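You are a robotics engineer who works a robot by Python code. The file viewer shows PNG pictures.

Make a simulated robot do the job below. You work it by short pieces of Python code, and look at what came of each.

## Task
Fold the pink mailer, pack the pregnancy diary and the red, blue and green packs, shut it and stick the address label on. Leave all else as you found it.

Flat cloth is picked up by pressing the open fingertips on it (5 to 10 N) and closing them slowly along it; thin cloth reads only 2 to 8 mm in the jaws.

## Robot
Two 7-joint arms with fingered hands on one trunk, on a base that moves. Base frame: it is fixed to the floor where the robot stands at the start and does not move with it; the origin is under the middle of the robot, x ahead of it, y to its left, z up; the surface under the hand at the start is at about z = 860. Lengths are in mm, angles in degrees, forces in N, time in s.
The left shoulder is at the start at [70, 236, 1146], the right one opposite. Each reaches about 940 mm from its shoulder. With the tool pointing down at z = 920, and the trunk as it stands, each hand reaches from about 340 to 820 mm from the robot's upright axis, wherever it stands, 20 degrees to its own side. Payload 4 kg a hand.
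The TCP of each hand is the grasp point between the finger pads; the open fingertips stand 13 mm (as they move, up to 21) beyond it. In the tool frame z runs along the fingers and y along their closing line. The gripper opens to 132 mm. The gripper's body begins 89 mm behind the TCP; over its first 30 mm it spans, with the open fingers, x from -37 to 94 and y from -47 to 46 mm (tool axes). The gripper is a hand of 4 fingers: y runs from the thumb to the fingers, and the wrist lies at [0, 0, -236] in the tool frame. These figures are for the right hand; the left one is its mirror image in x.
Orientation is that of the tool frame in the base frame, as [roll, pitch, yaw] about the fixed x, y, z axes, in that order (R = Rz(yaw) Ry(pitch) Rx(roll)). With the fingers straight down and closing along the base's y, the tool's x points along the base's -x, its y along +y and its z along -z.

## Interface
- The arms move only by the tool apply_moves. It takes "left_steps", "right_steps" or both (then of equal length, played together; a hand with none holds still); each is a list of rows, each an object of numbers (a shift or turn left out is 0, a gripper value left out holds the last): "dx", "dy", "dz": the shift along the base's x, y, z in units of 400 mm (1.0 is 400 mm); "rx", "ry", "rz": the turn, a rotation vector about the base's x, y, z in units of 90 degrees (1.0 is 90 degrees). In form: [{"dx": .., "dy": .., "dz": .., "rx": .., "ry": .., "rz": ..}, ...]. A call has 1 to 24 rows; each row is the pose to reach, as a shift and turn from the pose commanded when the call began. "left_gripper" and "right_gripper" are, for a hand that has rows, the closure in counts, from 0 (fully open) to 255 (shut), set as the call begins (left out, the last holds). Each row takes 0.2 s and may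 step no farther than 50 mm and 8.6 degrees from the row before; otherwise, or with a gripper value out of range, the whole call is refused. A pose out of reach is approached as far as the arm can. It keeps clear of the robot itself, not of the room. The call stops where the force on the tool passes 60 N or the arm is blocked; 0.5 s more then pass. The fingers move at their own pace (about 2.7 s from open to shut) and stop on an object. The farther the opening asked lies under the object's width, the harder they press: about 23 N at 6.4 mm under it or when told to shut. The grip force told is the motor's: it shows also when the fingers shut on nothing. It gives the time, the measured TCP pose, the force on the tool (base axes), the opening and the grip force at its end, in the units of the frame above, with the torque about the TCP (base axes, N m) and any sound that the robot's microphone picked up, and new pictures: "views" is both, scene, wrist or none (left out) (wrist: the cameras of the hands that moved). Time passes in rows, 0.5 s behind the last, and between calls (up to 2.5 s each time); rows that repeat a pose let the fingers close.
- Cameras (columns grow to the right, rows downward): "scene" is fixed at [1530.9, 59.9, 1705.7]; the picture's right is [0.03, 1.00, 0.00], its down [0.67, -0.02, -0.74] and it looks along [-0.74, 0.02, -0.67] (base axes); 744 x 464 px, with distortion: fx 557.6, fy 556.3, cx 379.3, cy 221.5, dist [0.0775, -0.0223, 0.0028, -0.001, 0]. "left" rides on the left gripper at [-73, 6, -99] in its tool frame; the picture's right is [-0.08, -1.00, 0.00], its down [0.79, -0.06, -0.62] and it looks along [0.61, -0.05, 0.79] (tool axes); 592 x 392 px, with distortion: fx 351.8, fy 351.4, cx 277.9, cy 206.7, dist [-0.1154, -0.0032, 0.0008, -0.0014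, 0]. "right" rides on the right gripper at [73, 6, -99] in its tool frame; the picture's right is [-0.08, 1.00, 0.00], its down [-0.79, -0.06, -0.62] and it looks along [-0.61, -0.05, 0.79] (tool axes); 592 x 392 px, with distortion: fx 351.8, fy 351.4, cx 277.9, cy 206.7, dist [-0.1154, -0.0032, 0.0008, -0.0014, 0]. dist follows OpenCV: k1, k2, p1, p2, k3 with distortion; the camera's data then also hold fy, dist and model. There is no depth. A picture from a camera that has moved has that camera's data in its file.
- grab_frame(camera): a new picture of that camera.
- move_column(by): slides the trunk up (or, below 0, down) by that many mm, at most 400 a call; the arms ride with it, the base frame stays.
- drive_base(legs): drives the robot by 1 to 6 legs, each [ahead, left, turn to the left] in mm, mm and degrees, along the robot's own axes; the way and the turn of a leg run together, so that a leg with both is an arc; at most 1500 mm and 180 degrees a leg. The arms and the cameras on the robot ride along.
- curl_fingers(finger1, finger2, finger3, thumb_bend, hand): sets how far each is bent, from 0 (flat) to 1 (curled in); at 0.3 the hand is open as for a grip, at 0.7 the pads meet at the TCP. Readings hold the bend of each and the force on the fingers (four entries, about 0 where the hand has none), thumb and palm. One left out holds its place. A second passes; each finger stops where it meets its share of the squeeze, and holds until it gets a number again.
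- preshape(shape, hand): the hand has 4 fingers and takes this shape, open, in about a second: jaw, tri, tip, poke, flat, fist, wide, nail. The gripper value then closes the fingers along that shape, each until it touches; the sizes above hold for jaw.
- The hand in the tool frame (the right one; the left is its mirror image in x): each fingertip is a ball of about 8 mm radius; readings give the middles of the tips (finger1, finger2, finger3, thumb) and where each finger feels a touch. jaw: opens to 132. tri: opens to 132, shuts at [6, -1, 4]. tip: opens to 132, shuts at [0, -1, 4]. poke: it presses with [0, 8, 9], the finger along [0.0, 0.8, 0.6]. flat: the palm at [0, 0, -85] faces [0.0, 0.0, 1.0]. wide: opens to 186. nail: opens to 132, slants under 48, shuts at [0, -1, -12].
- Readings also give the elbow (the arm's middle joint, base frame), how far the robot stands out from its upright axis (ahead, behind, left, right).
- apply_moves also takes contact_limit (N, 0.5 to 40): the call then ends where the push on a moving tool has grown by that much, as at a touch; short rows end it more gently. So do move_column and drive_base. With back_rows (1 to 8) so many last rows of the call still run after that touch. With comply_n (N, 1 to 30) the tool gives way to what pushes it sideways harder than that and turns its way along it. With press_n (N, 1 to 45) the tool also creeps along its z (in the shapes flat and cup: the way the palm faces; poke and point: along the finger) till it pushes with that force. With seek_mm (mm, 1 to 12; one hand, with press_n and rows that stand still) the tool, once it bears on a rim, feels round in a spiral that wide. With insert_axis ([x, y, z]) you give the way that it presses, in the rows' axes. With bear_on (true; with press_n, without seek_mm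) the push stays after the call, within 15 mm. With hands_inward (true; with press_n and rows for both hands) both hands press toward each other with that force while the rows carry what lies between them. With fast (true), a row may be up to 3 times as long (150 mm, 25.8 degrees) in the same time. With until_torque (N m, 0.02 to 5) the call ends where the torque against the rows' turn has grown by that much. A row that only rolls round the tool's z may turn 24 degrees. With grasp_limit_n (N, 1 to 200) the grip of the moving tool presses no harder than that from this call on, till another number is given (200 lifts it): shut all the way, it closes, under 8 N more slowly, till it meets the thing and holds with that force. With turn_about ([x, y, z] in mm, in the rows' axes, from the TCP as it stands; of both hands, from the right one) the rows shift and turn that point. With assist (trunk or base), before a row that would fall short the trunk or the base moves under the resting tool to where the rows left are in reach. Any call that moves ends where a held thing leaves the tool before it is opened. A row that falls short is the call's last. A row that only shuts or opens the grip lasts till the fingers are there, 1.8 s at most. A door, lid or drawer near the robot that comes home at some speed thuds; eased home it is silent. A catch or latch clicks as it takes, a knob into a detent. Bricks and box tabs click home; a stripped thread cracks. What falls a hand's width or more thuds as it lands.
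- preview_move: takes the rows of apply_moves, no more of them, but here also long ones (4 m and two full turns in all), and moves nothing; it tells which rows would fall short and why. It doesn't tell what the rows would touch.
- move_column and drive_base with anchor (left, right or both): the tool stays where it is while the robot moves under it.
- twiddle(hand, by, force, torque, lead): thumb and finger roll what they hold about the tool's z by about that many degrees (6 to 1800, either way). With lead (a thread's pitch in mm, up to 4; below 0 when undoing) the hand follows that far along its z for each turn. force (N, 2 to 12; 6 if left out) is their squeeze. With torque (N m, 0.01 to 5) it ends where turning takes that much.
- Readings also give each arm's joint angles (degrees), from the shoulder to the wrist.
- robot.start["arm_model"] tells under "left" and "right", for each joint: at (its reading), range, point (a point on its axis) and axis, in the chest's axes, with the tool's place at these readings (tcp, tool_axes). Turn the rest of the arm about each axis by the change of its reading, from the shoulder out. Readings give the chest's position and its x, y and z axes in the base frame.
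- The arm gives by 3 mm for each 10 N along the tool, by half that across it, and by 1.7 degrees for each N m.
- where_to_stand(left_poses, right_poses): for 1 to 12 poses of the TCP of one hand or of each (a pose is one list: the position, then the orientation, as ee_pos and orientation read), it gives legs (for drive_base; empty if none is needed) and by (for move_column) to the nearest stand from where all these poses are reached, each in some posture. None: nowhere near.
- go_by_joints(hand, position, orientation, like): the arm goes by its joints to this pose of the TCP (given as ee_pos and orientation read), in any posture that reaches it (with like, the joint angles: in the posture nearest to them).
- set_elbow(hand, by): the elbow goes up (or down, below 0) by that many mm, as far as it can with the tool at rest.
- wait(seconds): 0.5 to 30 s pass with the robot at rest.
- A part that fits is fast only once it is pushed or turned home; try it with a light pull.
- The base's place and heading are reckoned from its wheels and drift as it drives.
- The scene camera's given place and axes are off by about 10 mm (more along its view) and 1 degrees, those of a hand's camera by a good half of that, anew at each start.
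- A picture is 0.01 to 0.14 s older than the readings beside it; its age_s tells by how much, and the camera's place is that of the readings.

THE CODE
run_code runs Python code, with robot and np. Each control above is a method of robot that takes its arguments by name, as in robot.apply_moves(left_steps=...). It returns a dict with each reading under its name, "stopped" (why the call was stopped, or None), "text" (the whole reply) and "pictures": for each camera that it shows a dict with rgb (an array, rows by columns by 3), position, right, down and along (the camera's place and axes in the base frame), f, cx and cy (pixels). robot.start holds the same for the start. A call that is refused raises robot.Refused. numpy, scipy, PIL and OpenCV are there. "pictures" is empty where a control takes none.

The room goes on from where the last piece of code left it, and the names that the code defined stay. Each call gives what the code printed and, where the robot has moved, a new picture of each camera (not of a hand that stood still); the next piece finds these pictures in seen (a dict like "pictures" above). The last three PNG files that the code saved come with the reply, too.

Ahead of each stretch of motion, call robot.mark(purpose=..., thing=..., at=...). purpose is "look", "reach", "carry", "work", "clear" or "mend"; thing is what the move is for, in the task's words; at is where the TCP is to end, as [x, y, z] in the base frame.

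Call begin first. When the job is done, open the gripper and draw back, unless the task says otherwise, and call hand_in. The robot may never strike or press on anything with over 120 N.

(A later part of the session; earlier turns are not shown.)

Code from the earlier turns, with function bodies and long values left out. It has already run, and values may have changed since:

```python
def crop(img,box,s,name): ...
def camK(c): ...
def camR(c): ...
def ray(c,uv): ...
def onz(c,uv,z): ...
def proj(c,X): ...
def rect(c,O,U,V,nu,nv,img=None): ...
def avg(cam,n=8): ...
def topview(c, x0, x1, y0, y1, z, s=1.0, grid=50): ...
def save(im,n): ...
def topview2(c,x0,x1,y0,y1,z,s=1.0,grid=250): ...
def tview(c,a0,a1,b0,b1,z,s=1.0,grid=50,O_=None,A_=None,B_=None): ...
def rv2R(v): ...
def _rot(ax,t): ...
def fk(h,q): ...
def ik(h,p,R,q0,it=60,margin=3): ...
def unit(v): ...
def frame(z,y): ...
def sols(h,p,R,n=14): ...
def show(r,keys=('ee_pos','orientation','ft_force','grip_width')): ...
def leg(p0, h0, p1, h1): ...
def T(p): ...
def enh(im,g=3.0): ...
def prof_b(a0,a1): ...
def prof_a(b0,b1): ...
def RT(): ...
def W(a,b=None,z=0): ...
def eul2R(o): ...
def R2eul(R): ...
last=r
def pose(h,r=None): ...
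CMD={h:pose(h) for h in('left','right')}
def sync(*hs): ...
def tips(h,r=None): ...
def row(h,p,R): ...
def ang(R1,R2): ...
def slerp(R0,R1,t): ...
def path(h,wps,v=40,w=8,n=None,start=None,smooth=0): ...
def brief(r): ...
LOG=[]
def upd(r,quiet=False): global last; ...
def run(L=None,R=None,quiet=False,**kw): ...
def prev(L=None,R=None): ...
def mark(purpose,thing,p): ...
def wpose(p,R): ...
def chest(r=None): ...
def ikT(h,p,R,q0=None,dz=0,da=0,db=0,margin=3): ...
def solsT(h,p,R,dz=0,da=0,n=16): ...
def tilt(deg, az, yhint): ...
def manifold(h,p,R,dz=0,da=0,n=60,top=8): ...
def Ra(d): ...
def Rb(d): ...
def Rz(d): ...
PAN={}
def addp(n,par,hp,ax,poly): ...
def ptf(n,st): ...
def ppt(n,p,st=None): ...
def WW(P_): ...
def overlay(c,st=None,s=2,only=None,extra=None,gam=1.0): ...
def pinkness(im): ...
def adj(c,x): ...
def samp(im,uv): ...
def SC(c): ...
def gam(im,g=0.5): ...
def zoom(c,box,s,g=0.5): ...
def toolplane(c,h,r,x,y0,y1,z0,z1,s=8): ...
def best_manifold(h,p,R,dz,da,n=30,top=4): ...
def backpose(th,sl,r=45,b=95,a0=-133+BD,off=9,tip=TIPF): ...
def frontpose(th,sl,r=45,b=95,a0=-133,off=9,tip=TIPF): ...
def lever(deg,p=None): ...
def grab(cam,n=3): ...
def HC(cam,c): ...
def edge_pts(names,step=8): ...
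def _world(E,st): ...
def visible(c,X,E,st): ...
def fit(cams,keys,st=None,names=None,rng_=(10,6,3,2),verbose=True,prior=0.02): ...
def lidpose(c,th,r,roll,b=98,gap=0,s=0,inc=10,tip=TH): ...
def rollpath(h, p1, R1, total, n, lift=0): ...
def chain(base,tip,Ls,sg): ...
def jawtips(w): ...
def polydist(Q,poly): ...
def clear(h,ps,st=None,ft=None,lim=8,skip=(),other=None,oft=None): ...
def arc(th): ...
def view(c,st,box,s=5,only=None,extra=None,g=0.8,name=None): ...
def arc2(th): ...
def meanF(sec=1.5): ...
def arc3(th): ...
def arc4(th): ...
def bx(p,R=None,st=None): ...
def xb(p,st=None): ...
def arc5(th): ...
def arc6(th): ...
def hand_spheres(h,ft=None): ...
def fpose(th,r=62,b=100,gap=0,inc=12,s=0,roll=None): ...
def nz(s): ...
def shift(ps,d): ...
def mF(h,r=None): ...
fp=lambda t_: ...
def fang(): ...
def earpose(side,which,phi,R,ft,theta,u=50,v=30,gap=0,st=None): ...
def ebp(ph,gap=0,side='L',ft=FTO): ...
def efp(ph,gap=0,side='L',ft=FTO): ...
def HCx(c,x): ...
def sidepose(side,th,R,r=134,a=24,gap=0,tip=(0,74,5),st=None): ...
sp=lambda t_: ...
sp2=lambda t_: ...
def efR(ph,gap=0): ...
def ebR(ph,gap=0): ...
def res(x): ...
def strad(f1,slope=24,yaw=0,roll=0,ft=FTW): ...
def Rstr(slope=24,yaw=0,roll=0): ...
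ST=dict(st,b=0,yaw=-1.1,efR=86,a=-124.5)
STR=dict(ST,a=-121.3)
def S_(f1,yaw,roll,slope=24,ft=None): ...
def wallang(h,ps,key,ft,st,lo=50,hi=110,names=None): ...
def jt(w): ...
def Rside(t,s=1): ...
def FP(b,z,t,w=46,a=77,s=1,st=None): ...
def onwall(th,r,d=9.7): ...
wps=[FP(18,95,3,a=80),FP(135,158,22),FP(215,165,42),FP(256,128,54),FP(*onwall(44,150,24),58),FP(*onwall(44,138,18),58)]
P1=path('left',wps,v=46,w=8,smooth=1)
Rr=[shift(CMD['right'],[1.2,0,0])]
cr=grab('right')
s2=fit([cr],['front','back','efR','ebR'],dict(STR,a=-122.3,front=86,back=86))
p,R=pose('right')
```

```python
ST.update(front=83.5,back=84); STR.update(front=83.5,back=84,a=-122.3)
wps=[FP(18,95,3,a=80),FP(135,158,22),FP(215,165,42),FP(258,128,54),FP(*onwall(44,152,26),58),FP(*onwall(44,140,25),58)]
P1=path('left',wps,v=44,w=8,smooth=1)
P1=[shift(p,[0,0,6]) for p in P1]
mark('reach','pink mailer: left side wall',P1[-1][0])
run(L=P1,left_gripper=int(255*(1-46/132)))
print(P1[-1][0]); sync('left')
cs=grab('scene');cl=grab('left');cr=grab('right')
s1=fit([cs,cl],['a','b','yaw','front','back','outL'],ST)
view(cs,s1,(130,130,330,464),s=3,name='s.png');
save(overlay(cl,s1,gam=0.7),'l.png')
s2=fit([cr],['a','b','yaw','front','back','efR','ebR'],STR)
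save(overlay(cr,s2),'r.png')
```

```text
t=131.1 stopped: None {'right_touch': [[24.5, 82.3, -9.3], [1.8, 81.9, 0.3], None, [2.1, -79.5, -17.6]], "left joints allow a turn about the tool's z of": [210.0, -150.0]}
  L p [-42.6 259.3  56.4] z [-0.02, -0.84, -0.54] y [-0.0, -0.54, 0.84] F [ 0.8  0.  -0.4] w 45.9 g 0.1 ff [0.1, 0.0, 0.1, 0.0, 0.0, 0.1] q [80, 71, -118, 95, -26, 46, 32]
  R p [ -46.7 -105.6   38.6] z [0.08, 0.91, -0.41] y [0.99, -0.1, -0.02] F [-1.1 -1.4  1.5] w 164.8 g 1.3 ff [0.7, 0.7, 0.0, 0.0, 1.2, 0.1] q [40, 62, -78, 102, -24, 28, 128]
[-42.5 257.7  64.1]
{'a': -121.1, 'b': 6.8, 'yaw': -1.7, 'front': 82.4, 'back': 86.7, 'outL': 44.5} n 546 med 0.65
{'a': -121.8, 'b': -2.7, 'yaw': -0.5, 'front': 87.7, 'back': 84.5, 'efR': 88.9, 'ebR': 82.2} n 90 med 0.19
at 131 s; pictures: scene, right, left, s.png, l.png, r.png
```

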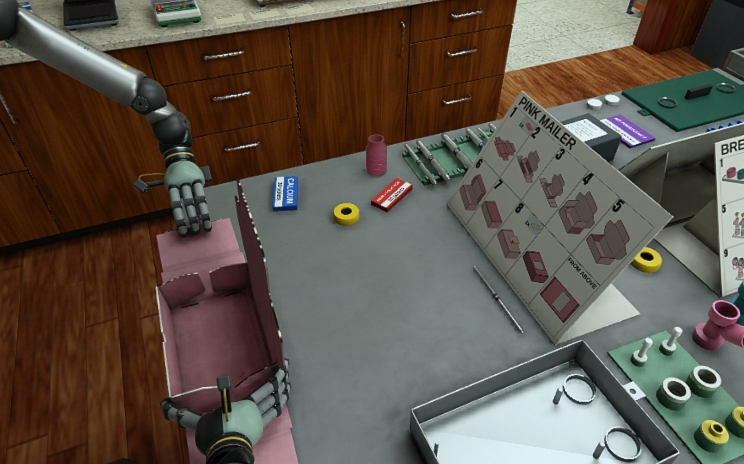

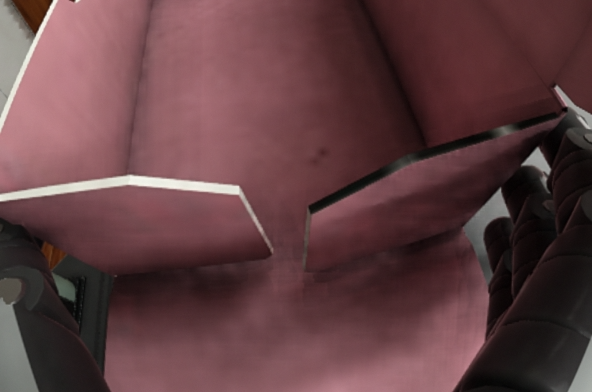

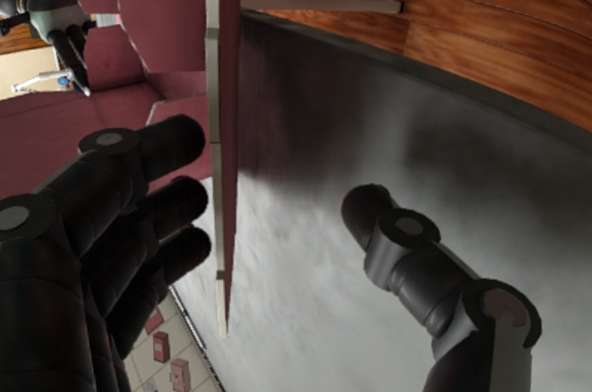

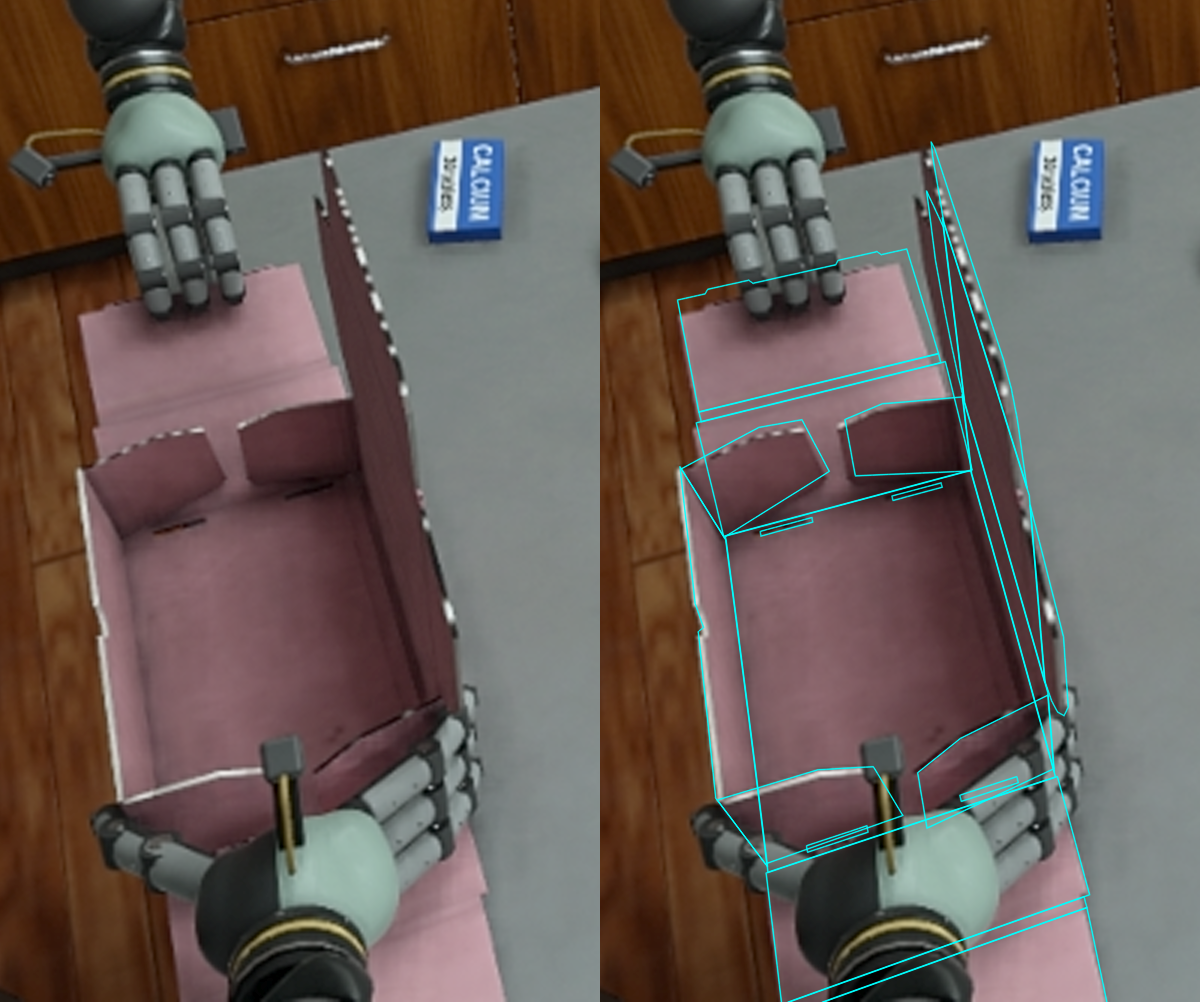

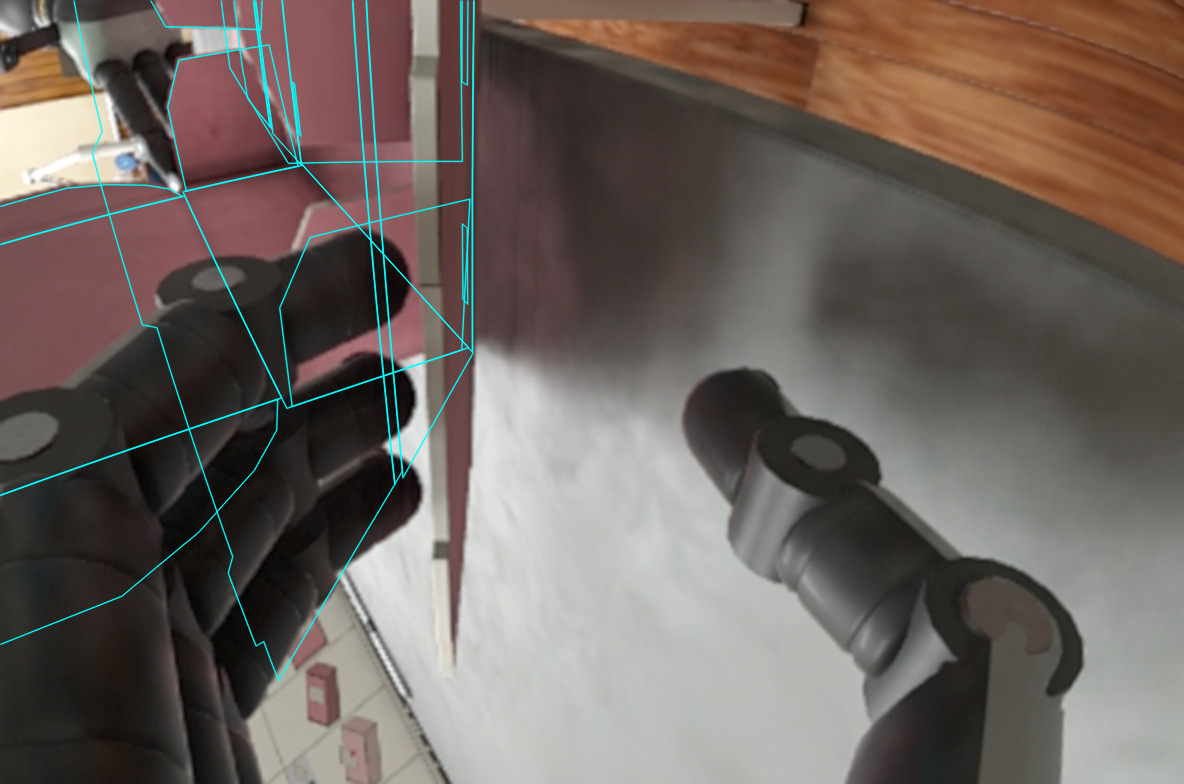

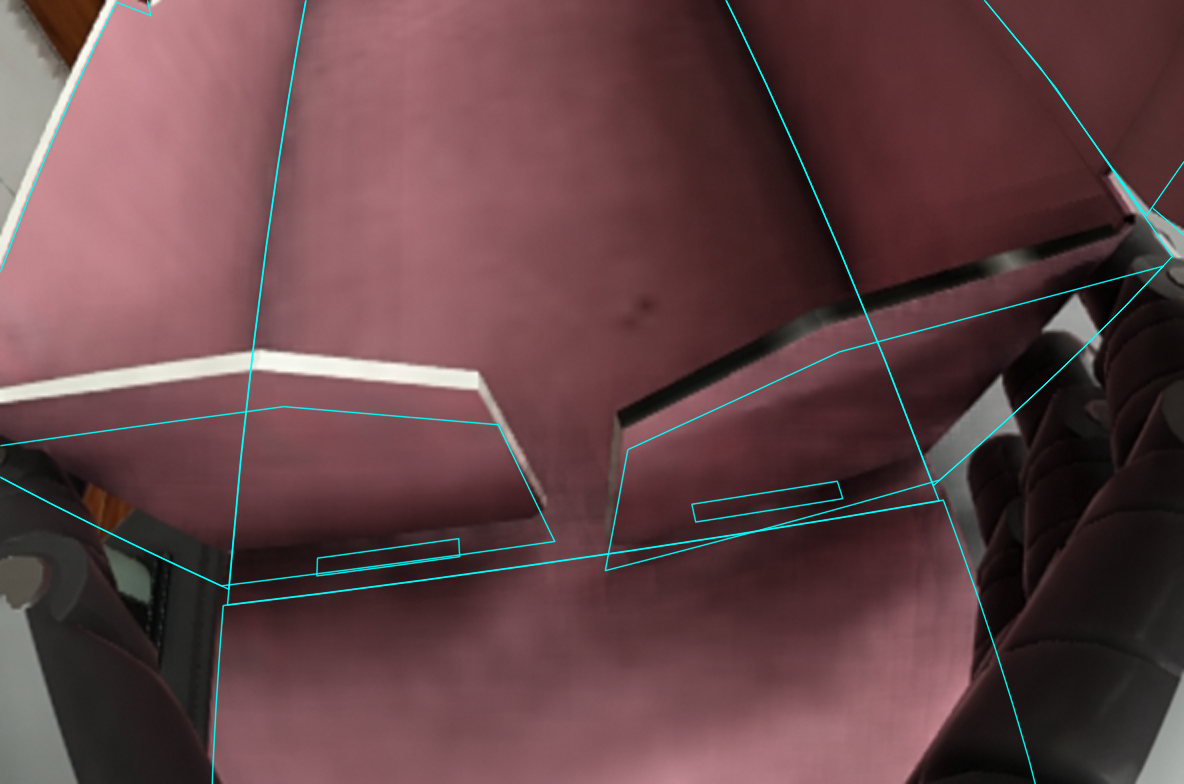

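```python
s0=dict(ST,a=-122,b=7,yaw=-1,front=86,back=88,outL=31,efL=76,ebL=80,efR=88,ebR=82)
s1=fit([cs,cl,cr],['a','b','yaw','front','back','outL','efL','ebL','efR','ebR'],s0,rng_=(14,8,4,2))
s1=fit([cs,cl,cr],['a','b','yaw','z','roll','pitch','front','back','lid','outL','outR','efL','ebL','efR','ebR'],s1,rng_=(6,4,2),prior=0.1)
view(cs,s1,(130,130,330,464),s=3,name='s.png');
save(overlay(cl,s1,gam=0.7),'l.png')
save(overlay(cr,s1),'r.png')
print([xb(x,s1).round(1).tolist() for x in tips('left')],[xb(x,s1).round(1).tolist() for x in tips('right')])
```

```text
{'a': -121.5, 'b': 6.0, 'yaw': -0.7, 'front': 86.2, 'back': 88.2, 'outL': 28.3, 'efL': 75.3, 'ebL': 83.4, 'efR': 89.3, 'ebR': 78.6} n 811 med 0.54
{'a': -122.1, 'b': 6.7, 'yaw': -0.8, 'z': 1.3, 'roll': -0.1, 'pitch': -0.8, 'front': 87.7, 'back': 87.9, 'lid': -0.9, 'outL': 28.6, 'outR': -1.0, 'efL': 74.4, 'ebL': 82.2, 'efR': 89.0, 'ebR': 77.0} n 820 med 0.52
[[52.9, 233.1, 80.1], [76.8, 232.5, 80.5], [99.2, 233.2, 79.1], [75.5, 268.6, 26.9]] [[168.9, -115.0, 59.8], [164.4, -122.2, 38.2], [163.3, -132.1, 16.9], [-15.9, -109.3, 43.8]]
at 131 s; pictures: s.png, l.png, r.png
```

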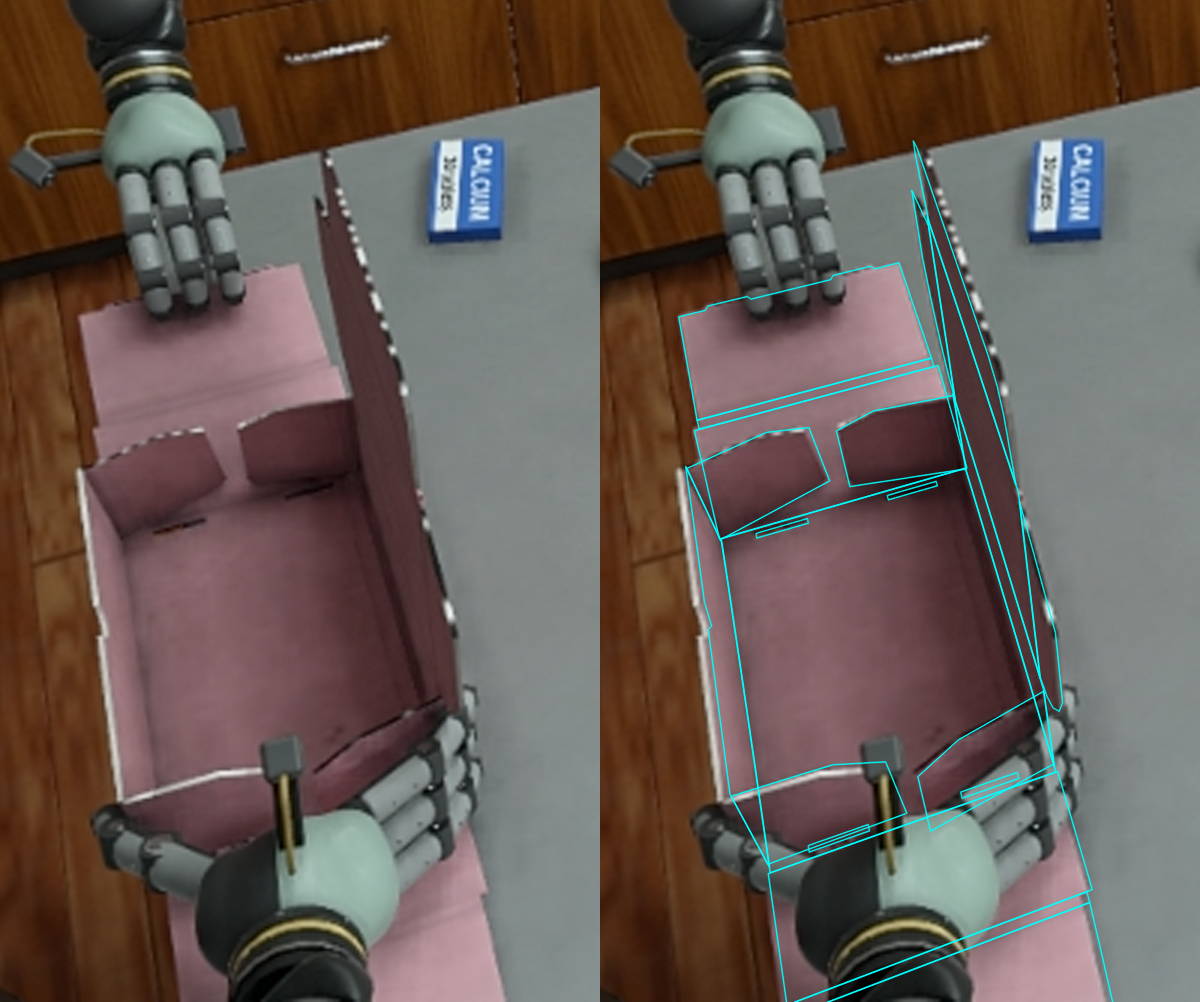

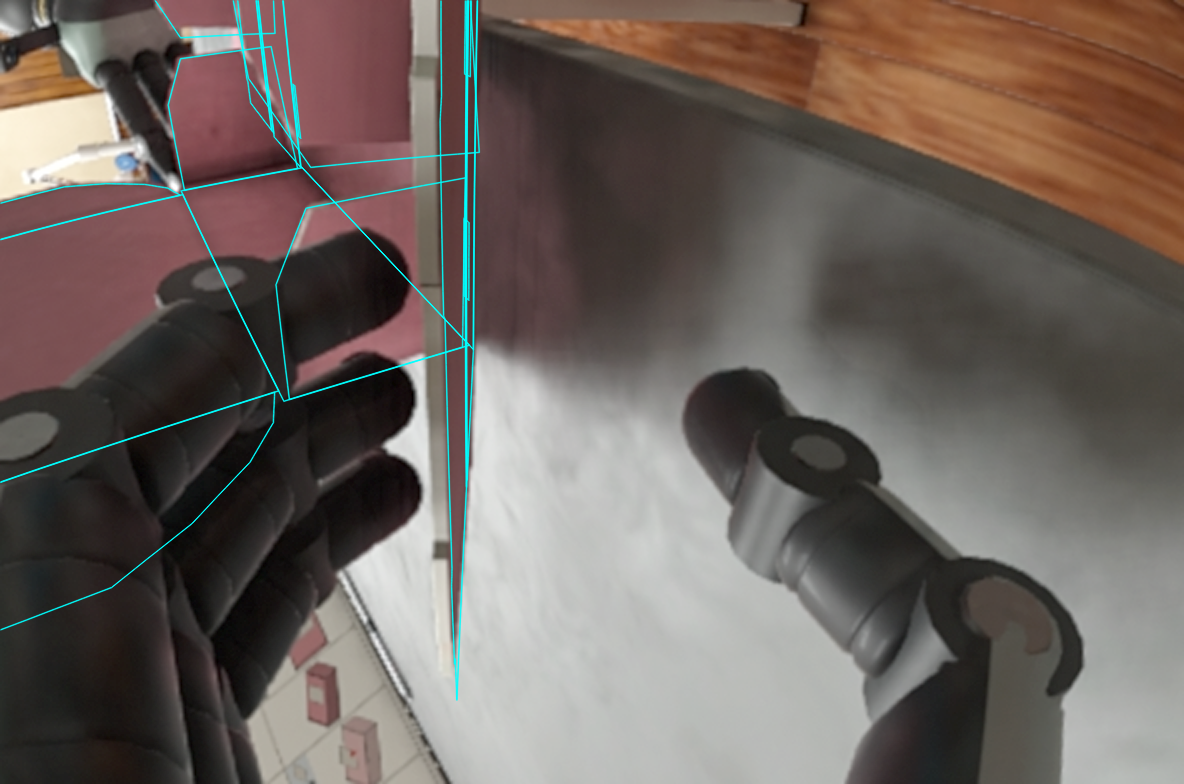

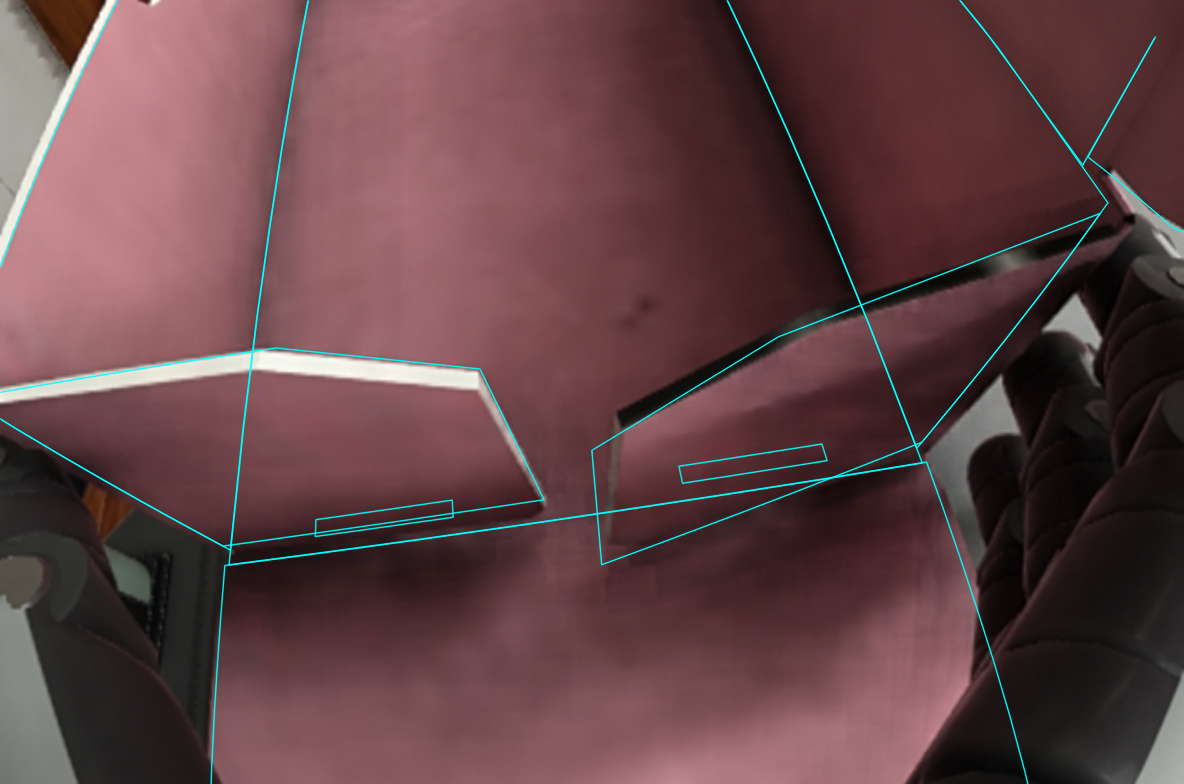

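```python
ST.update(a=-122.5,b=6.3,yaw=-0.8,front=86.5,back=87,outL=29,efL=75,ebL=82,efR=89,ebR=79,lid=0)
STR.update(ST)
wps=[FP(256,92,58),FP(270,92,58),FP(272,82,58)]
P1=path('left',wps,v=16,w=8)
for ps in P1: print(xb(ps[0]).round(),clear('left',ps,ft=jt(46),lim=10))
mark('mend','pink mailer: left side wall',P1[-1][0])
run(L=P1)
cs=grab('scene');cl=grab('left')
best=[]
for o in (29,35,41):
    s1=fit([cs,cl],['b','outL'],dict(ST,outL=o),names=['outL','inL','topL','base'])
save(overlay(cl,s1,gam=0.7),'l.png')
```

```text
[ 77. 265.  62.] inL/f3.tip:3.1 inL/f2.tip:3.2 inL/f1.tip:3.3 inL/f3:10.0
[ 77. 276.  68.] inL/f3.tip:5.2 inL/f1.tip:5.3 inL/f2.tip:5.7
[ 77. 288.  68.] inL/f3.tip:9.5 inL/f1.tip:9.6
[ 77. 293.  58.] inL/f3.tip:7.5 inL/f1.tip:7.7 inL/f2.tip:9.4
t=133.2 stopped: None {'right_touch': [[23.7, 84.7, -9.3], None, None, [2.2, -80.0, -17.0]], "left joints allow a turn about the tool's z of": [210.0, -150.0]}
  L p [-42.4 296.8  59.9] z [-0.01, -0.84, -0.54] y [-0.01, -0.54, 0.84] F [-0.3  0.3  0. ] w 45.9 g 0.0 ff [0.1, 0.0, 0.0, 0.0, 0.0, 0.0] q [81, 72, -118, 90, -29, 51, 28]
  R p [ -46.6 -105.6   38.3] z [0.08, 0.91, -0.41] y [0.99, -0.1, -0.02] F [-0.8 -0.3  0.3] w 163.5 g 1.7 ff [1.1, 0.1, 0.0, 0.1, 1.5, 0.1] q [40, 62, -78, 102, -24, 28, 128]
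{'b': 8.3, 'outL': 29.8} n 179 med 0.29
{'b': 8.1, 'outL': 31.1} n 170 med 0.29
{'b': 3.6, 'outL': 42.7} n 161 med 0.44
at 133 s; pictures: scene, left, l.png
```

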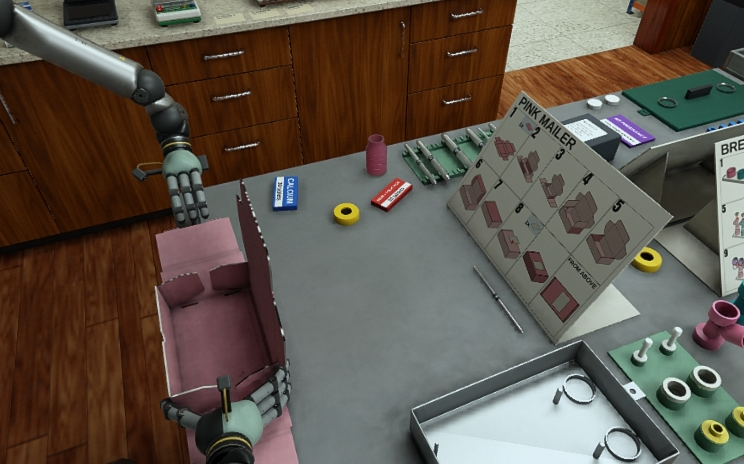

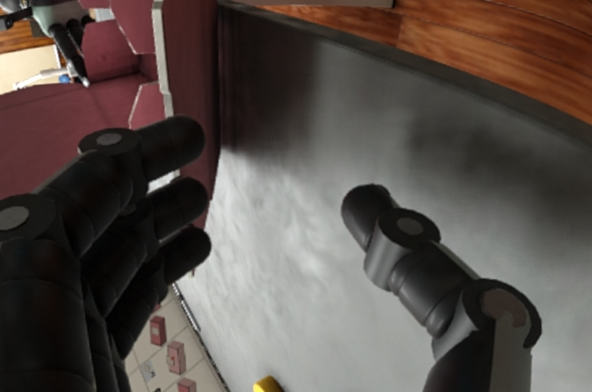

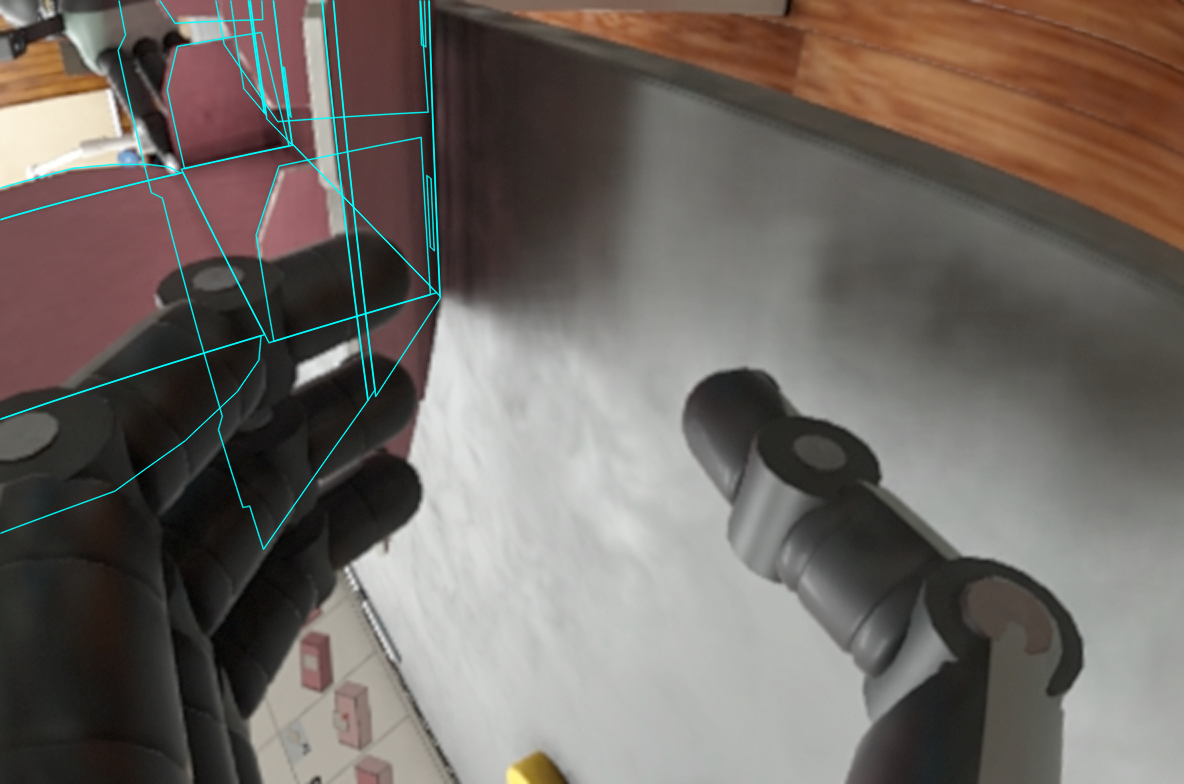

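```python
ST.update(b=6.5,outL=31)
def sph2d(h,ft):
    nm,C_,r_=hand_spheres(h,ft); return nm,C_,r_
def mind(h,ps,st,keys,ft,sel=lambda n:True):
    nm,C_,r_=hand_spheres(h,ft); X=ps[0]+C_@ps[1].T; best=(1e9,None,None)
    m=np.array([sel(n) for n in nm])
    for n in keys:
        R_,t=ptf(n,st); Xl=(X-t)@R_; d=np.hypot(polydist(Xl[:,:2],PAN[n][3][:,:2]),Xl[:,2])-r_-1; d[~m]=1e9
        i=d.argmin()
        if d[i]<best[0]: best=(d[i],nm[i],Xl[i])
    return best
def arcpose(th,r,t,w=46,a=77,s=1,h='left',st=None):
    st=dict(st or ST,**{'out'+'LR'[s<0]:th})
    for d in np.arange(40,-5,-0.5):
        ps=FP(*onwall(th,r,d),t,w,a,s,st); m=mind(h,ps,st,['in'+'LR'[s<0]],jt(w))
        if m[0]<=0: return ps,d,m
    return ps,d,m
KP=[]
for th,r_,t in [(31,156,58),(38,151,64),(46,144,67),(56,136,64),(68,128,58),(79,123,53),(88,120,49)]:
    ps,d,m=arcpose(th,r_,t); KP.append(ps)
    print(th,np.round(onwall(th,r_,d),1),d,m[1],np.round(m[2][1]-120.5),clear('left',ps,dict(ST,outL=th),jt(46),lim=10,skip=('inL',)))
print(np.round(chain(np.array([30.,-90]),np.array([31,5.]),(54,33.5,19),1),1))
```

```text
31 [260.1  73. ] 11.5 f3.2 163.0 table/thumb:2.6 table/thumb.tip:9.1
38 [247.5  85.2] 13.0 f3.2 159.0 table/thumb:9.8
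46 [230.6  96.4] 14.0 f3.2 162.0 
56 [209.4 106.6] 15.5 f1.2 154.0 
68 [181.  116.1] 13.5 f3.2 147.0 
79 [155.3 121. ] 11.5 f3.2 142.0 
88 [134.7 122.1] 10.0 f3.2 139.0 
[[ 30.  -90. ]
 [ 52.3 -40.8]
 [ 44.6  -8.2]
 [ 31.    5. ]]
at 133 s; pictures: none, as the robot has not moved
```

```python
wps=[FP(262,74,56)]+KP[1:]
P1=path('left',wps,v=17,w=4,smooth=1)
q=last['left_joint angles']
for ps in P1:
    q,ep,er,pts=ikT('left',*ps,q0=q)
    print(xb(ps[0]).round(),q.round(),round(ep,1),clear('left',ps,ft=jt(46),lim=5,skip=('inL','outL','topL')))
mark('work','pink mailer: raise left side wall',P1[-1][0])
run(L=P1)
cs=grab('scene');cl=grab('left');cr=grab('right')
s1=fit([cs,cl,cr],['a','b','yaw','roll','front','back','outL','topL'],dict(ST,outL=86,efL=88,ebL=88),rng_=(12,7,4,2))
view(cs,s1,(130,130,330,464),s=3,name='s.png');
save(overlay(cl,s1,gam=0.7),'l.png')
```

```text
[ 77. 282.  55.] [  80.   71. -118.   91.  -28.   50.   29.] 0.1 
[ 77. 272.  56.] [  77.   70. -117.   89.  -24.   53.   30.] 0.0 
[ 77. 262.  62.] [  74.   70. -115.   89.  -21.   55.   32.] 0.0 
[ 77. 249.  69.] [  73.   70. -114.   90.  -19.   56.   34.] 0.0 
[ 77. 235.  77.] [  75.   71. -114.   94.  -20.   52.   35.] 0.0 
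[ 77. 220.  84.] [  77.   71. -113.   98.  -23.   47.   36.] 0.0 
[ 77. 206.  90.] [  80.   71. -113.  102.  -26.   41.   38.] 0.0 
[ 77. 190.  95.] [  81.   71. -113.  106.  -28.   36.   40.] 0.0 
[ 77. 175.  99.] [  83.   70. -112.  109.  -31.   31.   42.] 0.0 
[ 77. 159. 102.] [  85.   68. -111.  111.  -33.   26.   45.] 0.0 
t=135.7 stopped: None {'left_touch': [None, None, [23.2, 36.0, 10.5], None], 'right_touch': [[24.1, 84.2, -9.4], None, None, [1.3, -80.3, -16.7]], "left joints allow a turn about the tool's z of": [220.0, -130.0]}
  L p [-44.5 164.2 104.8] z [-0.01, -0.75, -0.66] y [-0.01, -0.66, 0.75] F [0.5 0.9 0.1] w 45.8 g 0.1 ff [0.1, 0.2, 0.3, 0.1, 0.0, 0.0] q [86, 68, -112, 113, -33, 25, 46]
  R p [ -46.4 -106.    38.1] z [0.08, 0.91, -0.41] y [0.99, -0.1, -0.02] F [ 0.9 -1.1  0.8] w 163.4 g 0.5 ff [1.1, 0.0, 0.1, 0.0, 1.3, 0.0] q [41, 62, -77, 102, -24, 28, 128]
{'a': -121.1, 'b': 5.8, 'yaw': -0.9, 'roll': -0.4, 'front': 85.5, 'back': 85.0, 'outL': 85.4, 'topL': 9.8} n 536 med 0.51
at 136 s; pictures: scene, left, s.png, l.png
```

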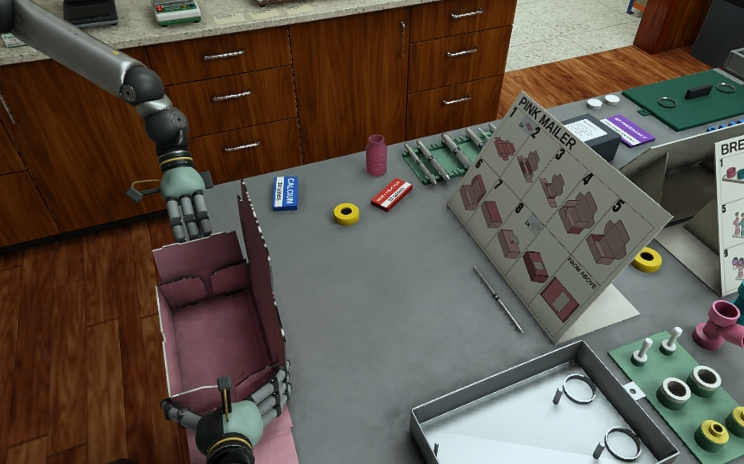

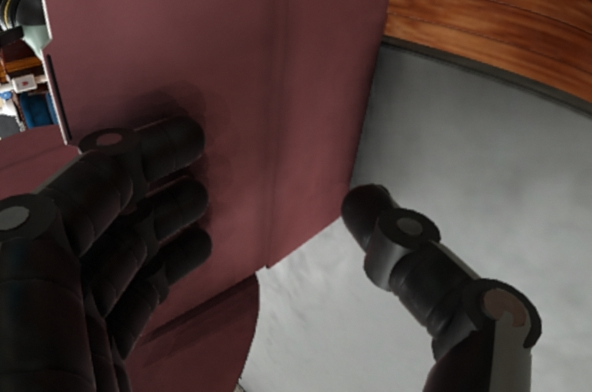

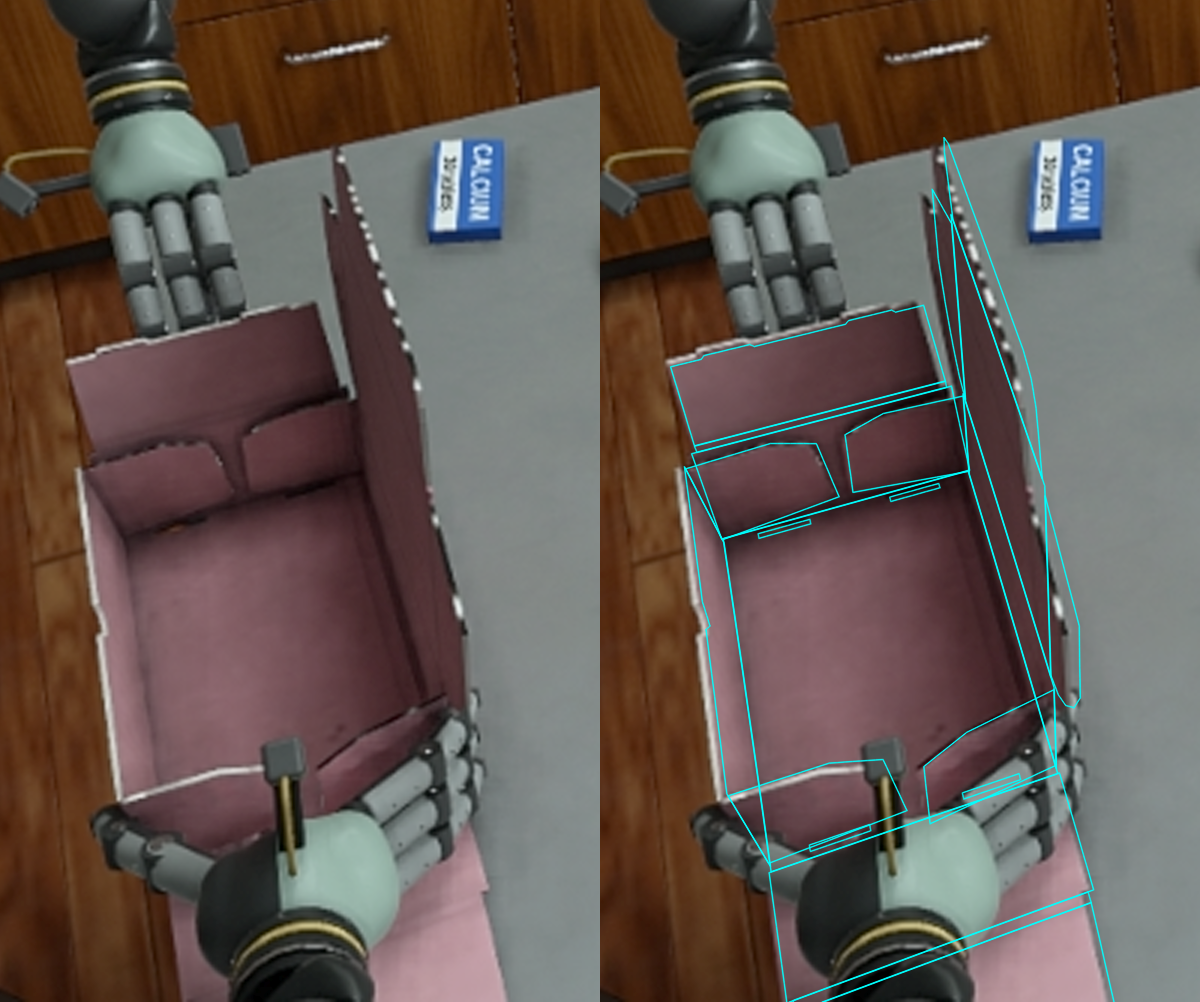

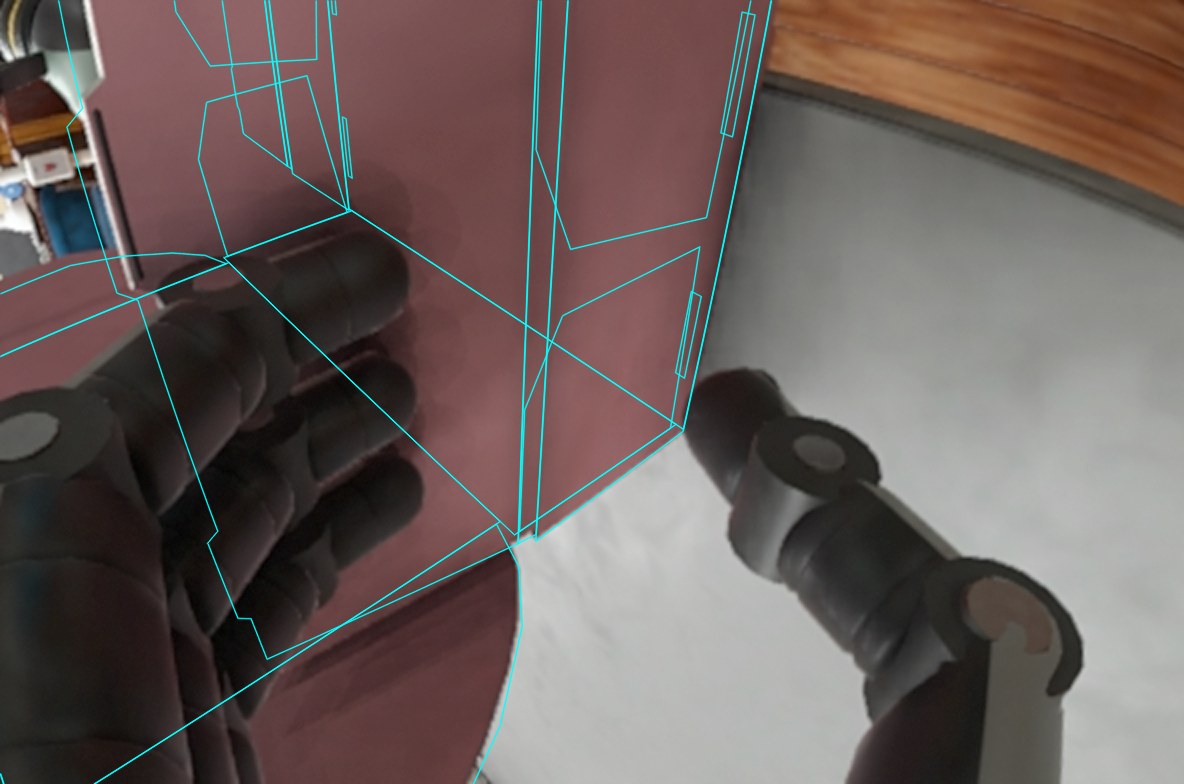

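```python
ST.update(a=-121.8,b=6.0,yaw=-0.9,front=86,back=86,outL=90,efL=90,ebL=90)
def rolltip(phi,rho,out=91):
    H1=np.array([120.5+73.8*np.cos(np.radians(out)),2.5+73.8*np.sin(np.radians(out))])
    f=np.radians(phi); H2=H1+6.3*np.array([-np.sin(f/2),np.cos(f/2)])
    return H2+rho*np.array([-np.sin(f),np.cos(f)])+9.7*np.array([np.cos(f),np.sin(f)])
tab=[(0,41,48),(15,40,45),(30,39,39),(45,39,32),(60,39,24),(75,41,16),(90,44,8)]
wps=[]
for phi,rho,t in tab:
    P_=rolltip(phi,rho); ps=FP(*P_,t,a=76); wps.append(ps)
    print(phi,P_.round(1),'thumb',(P_+63*np.array([np.cos(np.radians(t)),-np.sin(np.radians(t))])).round(1),clear('left',ps,dict(ST,outL=91,topL=phi/2,inL=phi/2),jt(46),lim=8,other=pose('right')))
P1=path('left',wps[:4],v=9,w=4,smooth=1)
print(len(P1))
mark('work','pink mailer: roll left inner wall',P1[-1][0])
run(L=P1)
cs=grab('scene');cl=grab('left');cr=grab('right')
s1=fit([cs,cl,cr],['a','b','yaw','roll','front','back','outL','topL','inL'],dict(ST,outL=91,topL=20,inL=20),rng_=(12,7,4,2))
view(cs,s1,(130,130,330,464),s=3,name='s.png');
save(overlay(cl,s1,gam=0.7),'l.png'); save(overlay(cr,s1),'r.png')
```

```text
0 [128.9 123.6] thumb [171.1  76.8] inL/f1.tip:0.9 inL/f2.tip:0.9 inL/f3.tip:0.9 inL/f1:1.0 inL/f2:1.0 inL/f3:1.0
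15 [117.4 123.7] thumb [162.   79.1] inL/f1.tip:0.9 inL/f2.tip:0.9 inL/f3.tip:0.9 inL/f1:2.9 inL/f2:2.9 inL/f3:2.9
30 [106.5 121. ] thumb [155.4  81.4] inL/f1.tip:0.9 inL/f2.tip:0.9 inL/f3.tip:0.9 inL/f1:4.3 inL/f2:4.3 inL/f3:4.3
45 [ 96.1 116.5] thumb [149.5  83.2] inL/f1.tip:0.9 inL/f2.tip:0.9 inL/f3.tip:0.9 inL/f1:5.5 inL/f2:5.5 inL/f3:5.5
60 [ 87.1 109.6] thumb [144.7  84. ] inL/f1.tip:0.9 inL/f2.tip:0.9 inL/f3.tip:0.9 inL/f1:6.4 inL/f2:6.4 inL/f3:6.4
75 [ 78.3 101.3] thumb [138.8  83.9] inL/f1.tip:0.9 inL/f2.tip:0.9 inL/f3.tip:0.9 inL/f1:7.3 inL/f2:7.3 inL/f3:7.3
90 [70.8 90.4] thumb [133.1  81.7] inL/f1.tip:0.9 inL/f2.tip:0.9 inL/f3.tip:0.9 outL/thumb.tip:4.9 topL/thumb.tip:4.9
6
t=137.3 stopped: None {'left_touch': [None, [4.1, 31.8, 14.8], [25.5, 29.5, 15.0], None], 'right_touch': [[23.6, 84.7, -9.2], [2.0, 83.0, -0.6], None, [1.8, -79.6, -16.6]], "left joints allow a turn about the tool's z of": [240.0, -110.0]}
  L p [-43.3 129.9 107.4] z [-0.01, -0.53, -0.85] y [-0.01, -0.85, 0.53] F [0.5 2.1 1.3] w 45.2 g 0.0 ff [0.1, 1.1, 1.6, 0.0, 0.0, 0.0] q [93, 57, -111, 119, -45, 9, 60]
  R p [ -46.7 -107.2   37.6] z [0.08, 0.91, -0.4] y [0.99, -0.1, -0.02] F [-0.3 -3.   0. ] w 163.4 g 0.6 ff [1.5, 0.2, 0.0, 0.0, 1.5, 0.0] q [40, 62, -77, 102, -24, 28, 128]
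{'a': -120.6, 'b': 6.5, 'yaw': -1.0, 'roll': 0.4, 'front': 85.0, 'back': 85.0, 'outL': 88.3, 'topL': 93.8, 'inL': -54.8} n 545 med 0.41
at 137 s; pictures: scene, left, s.png, l.png, r.png
```

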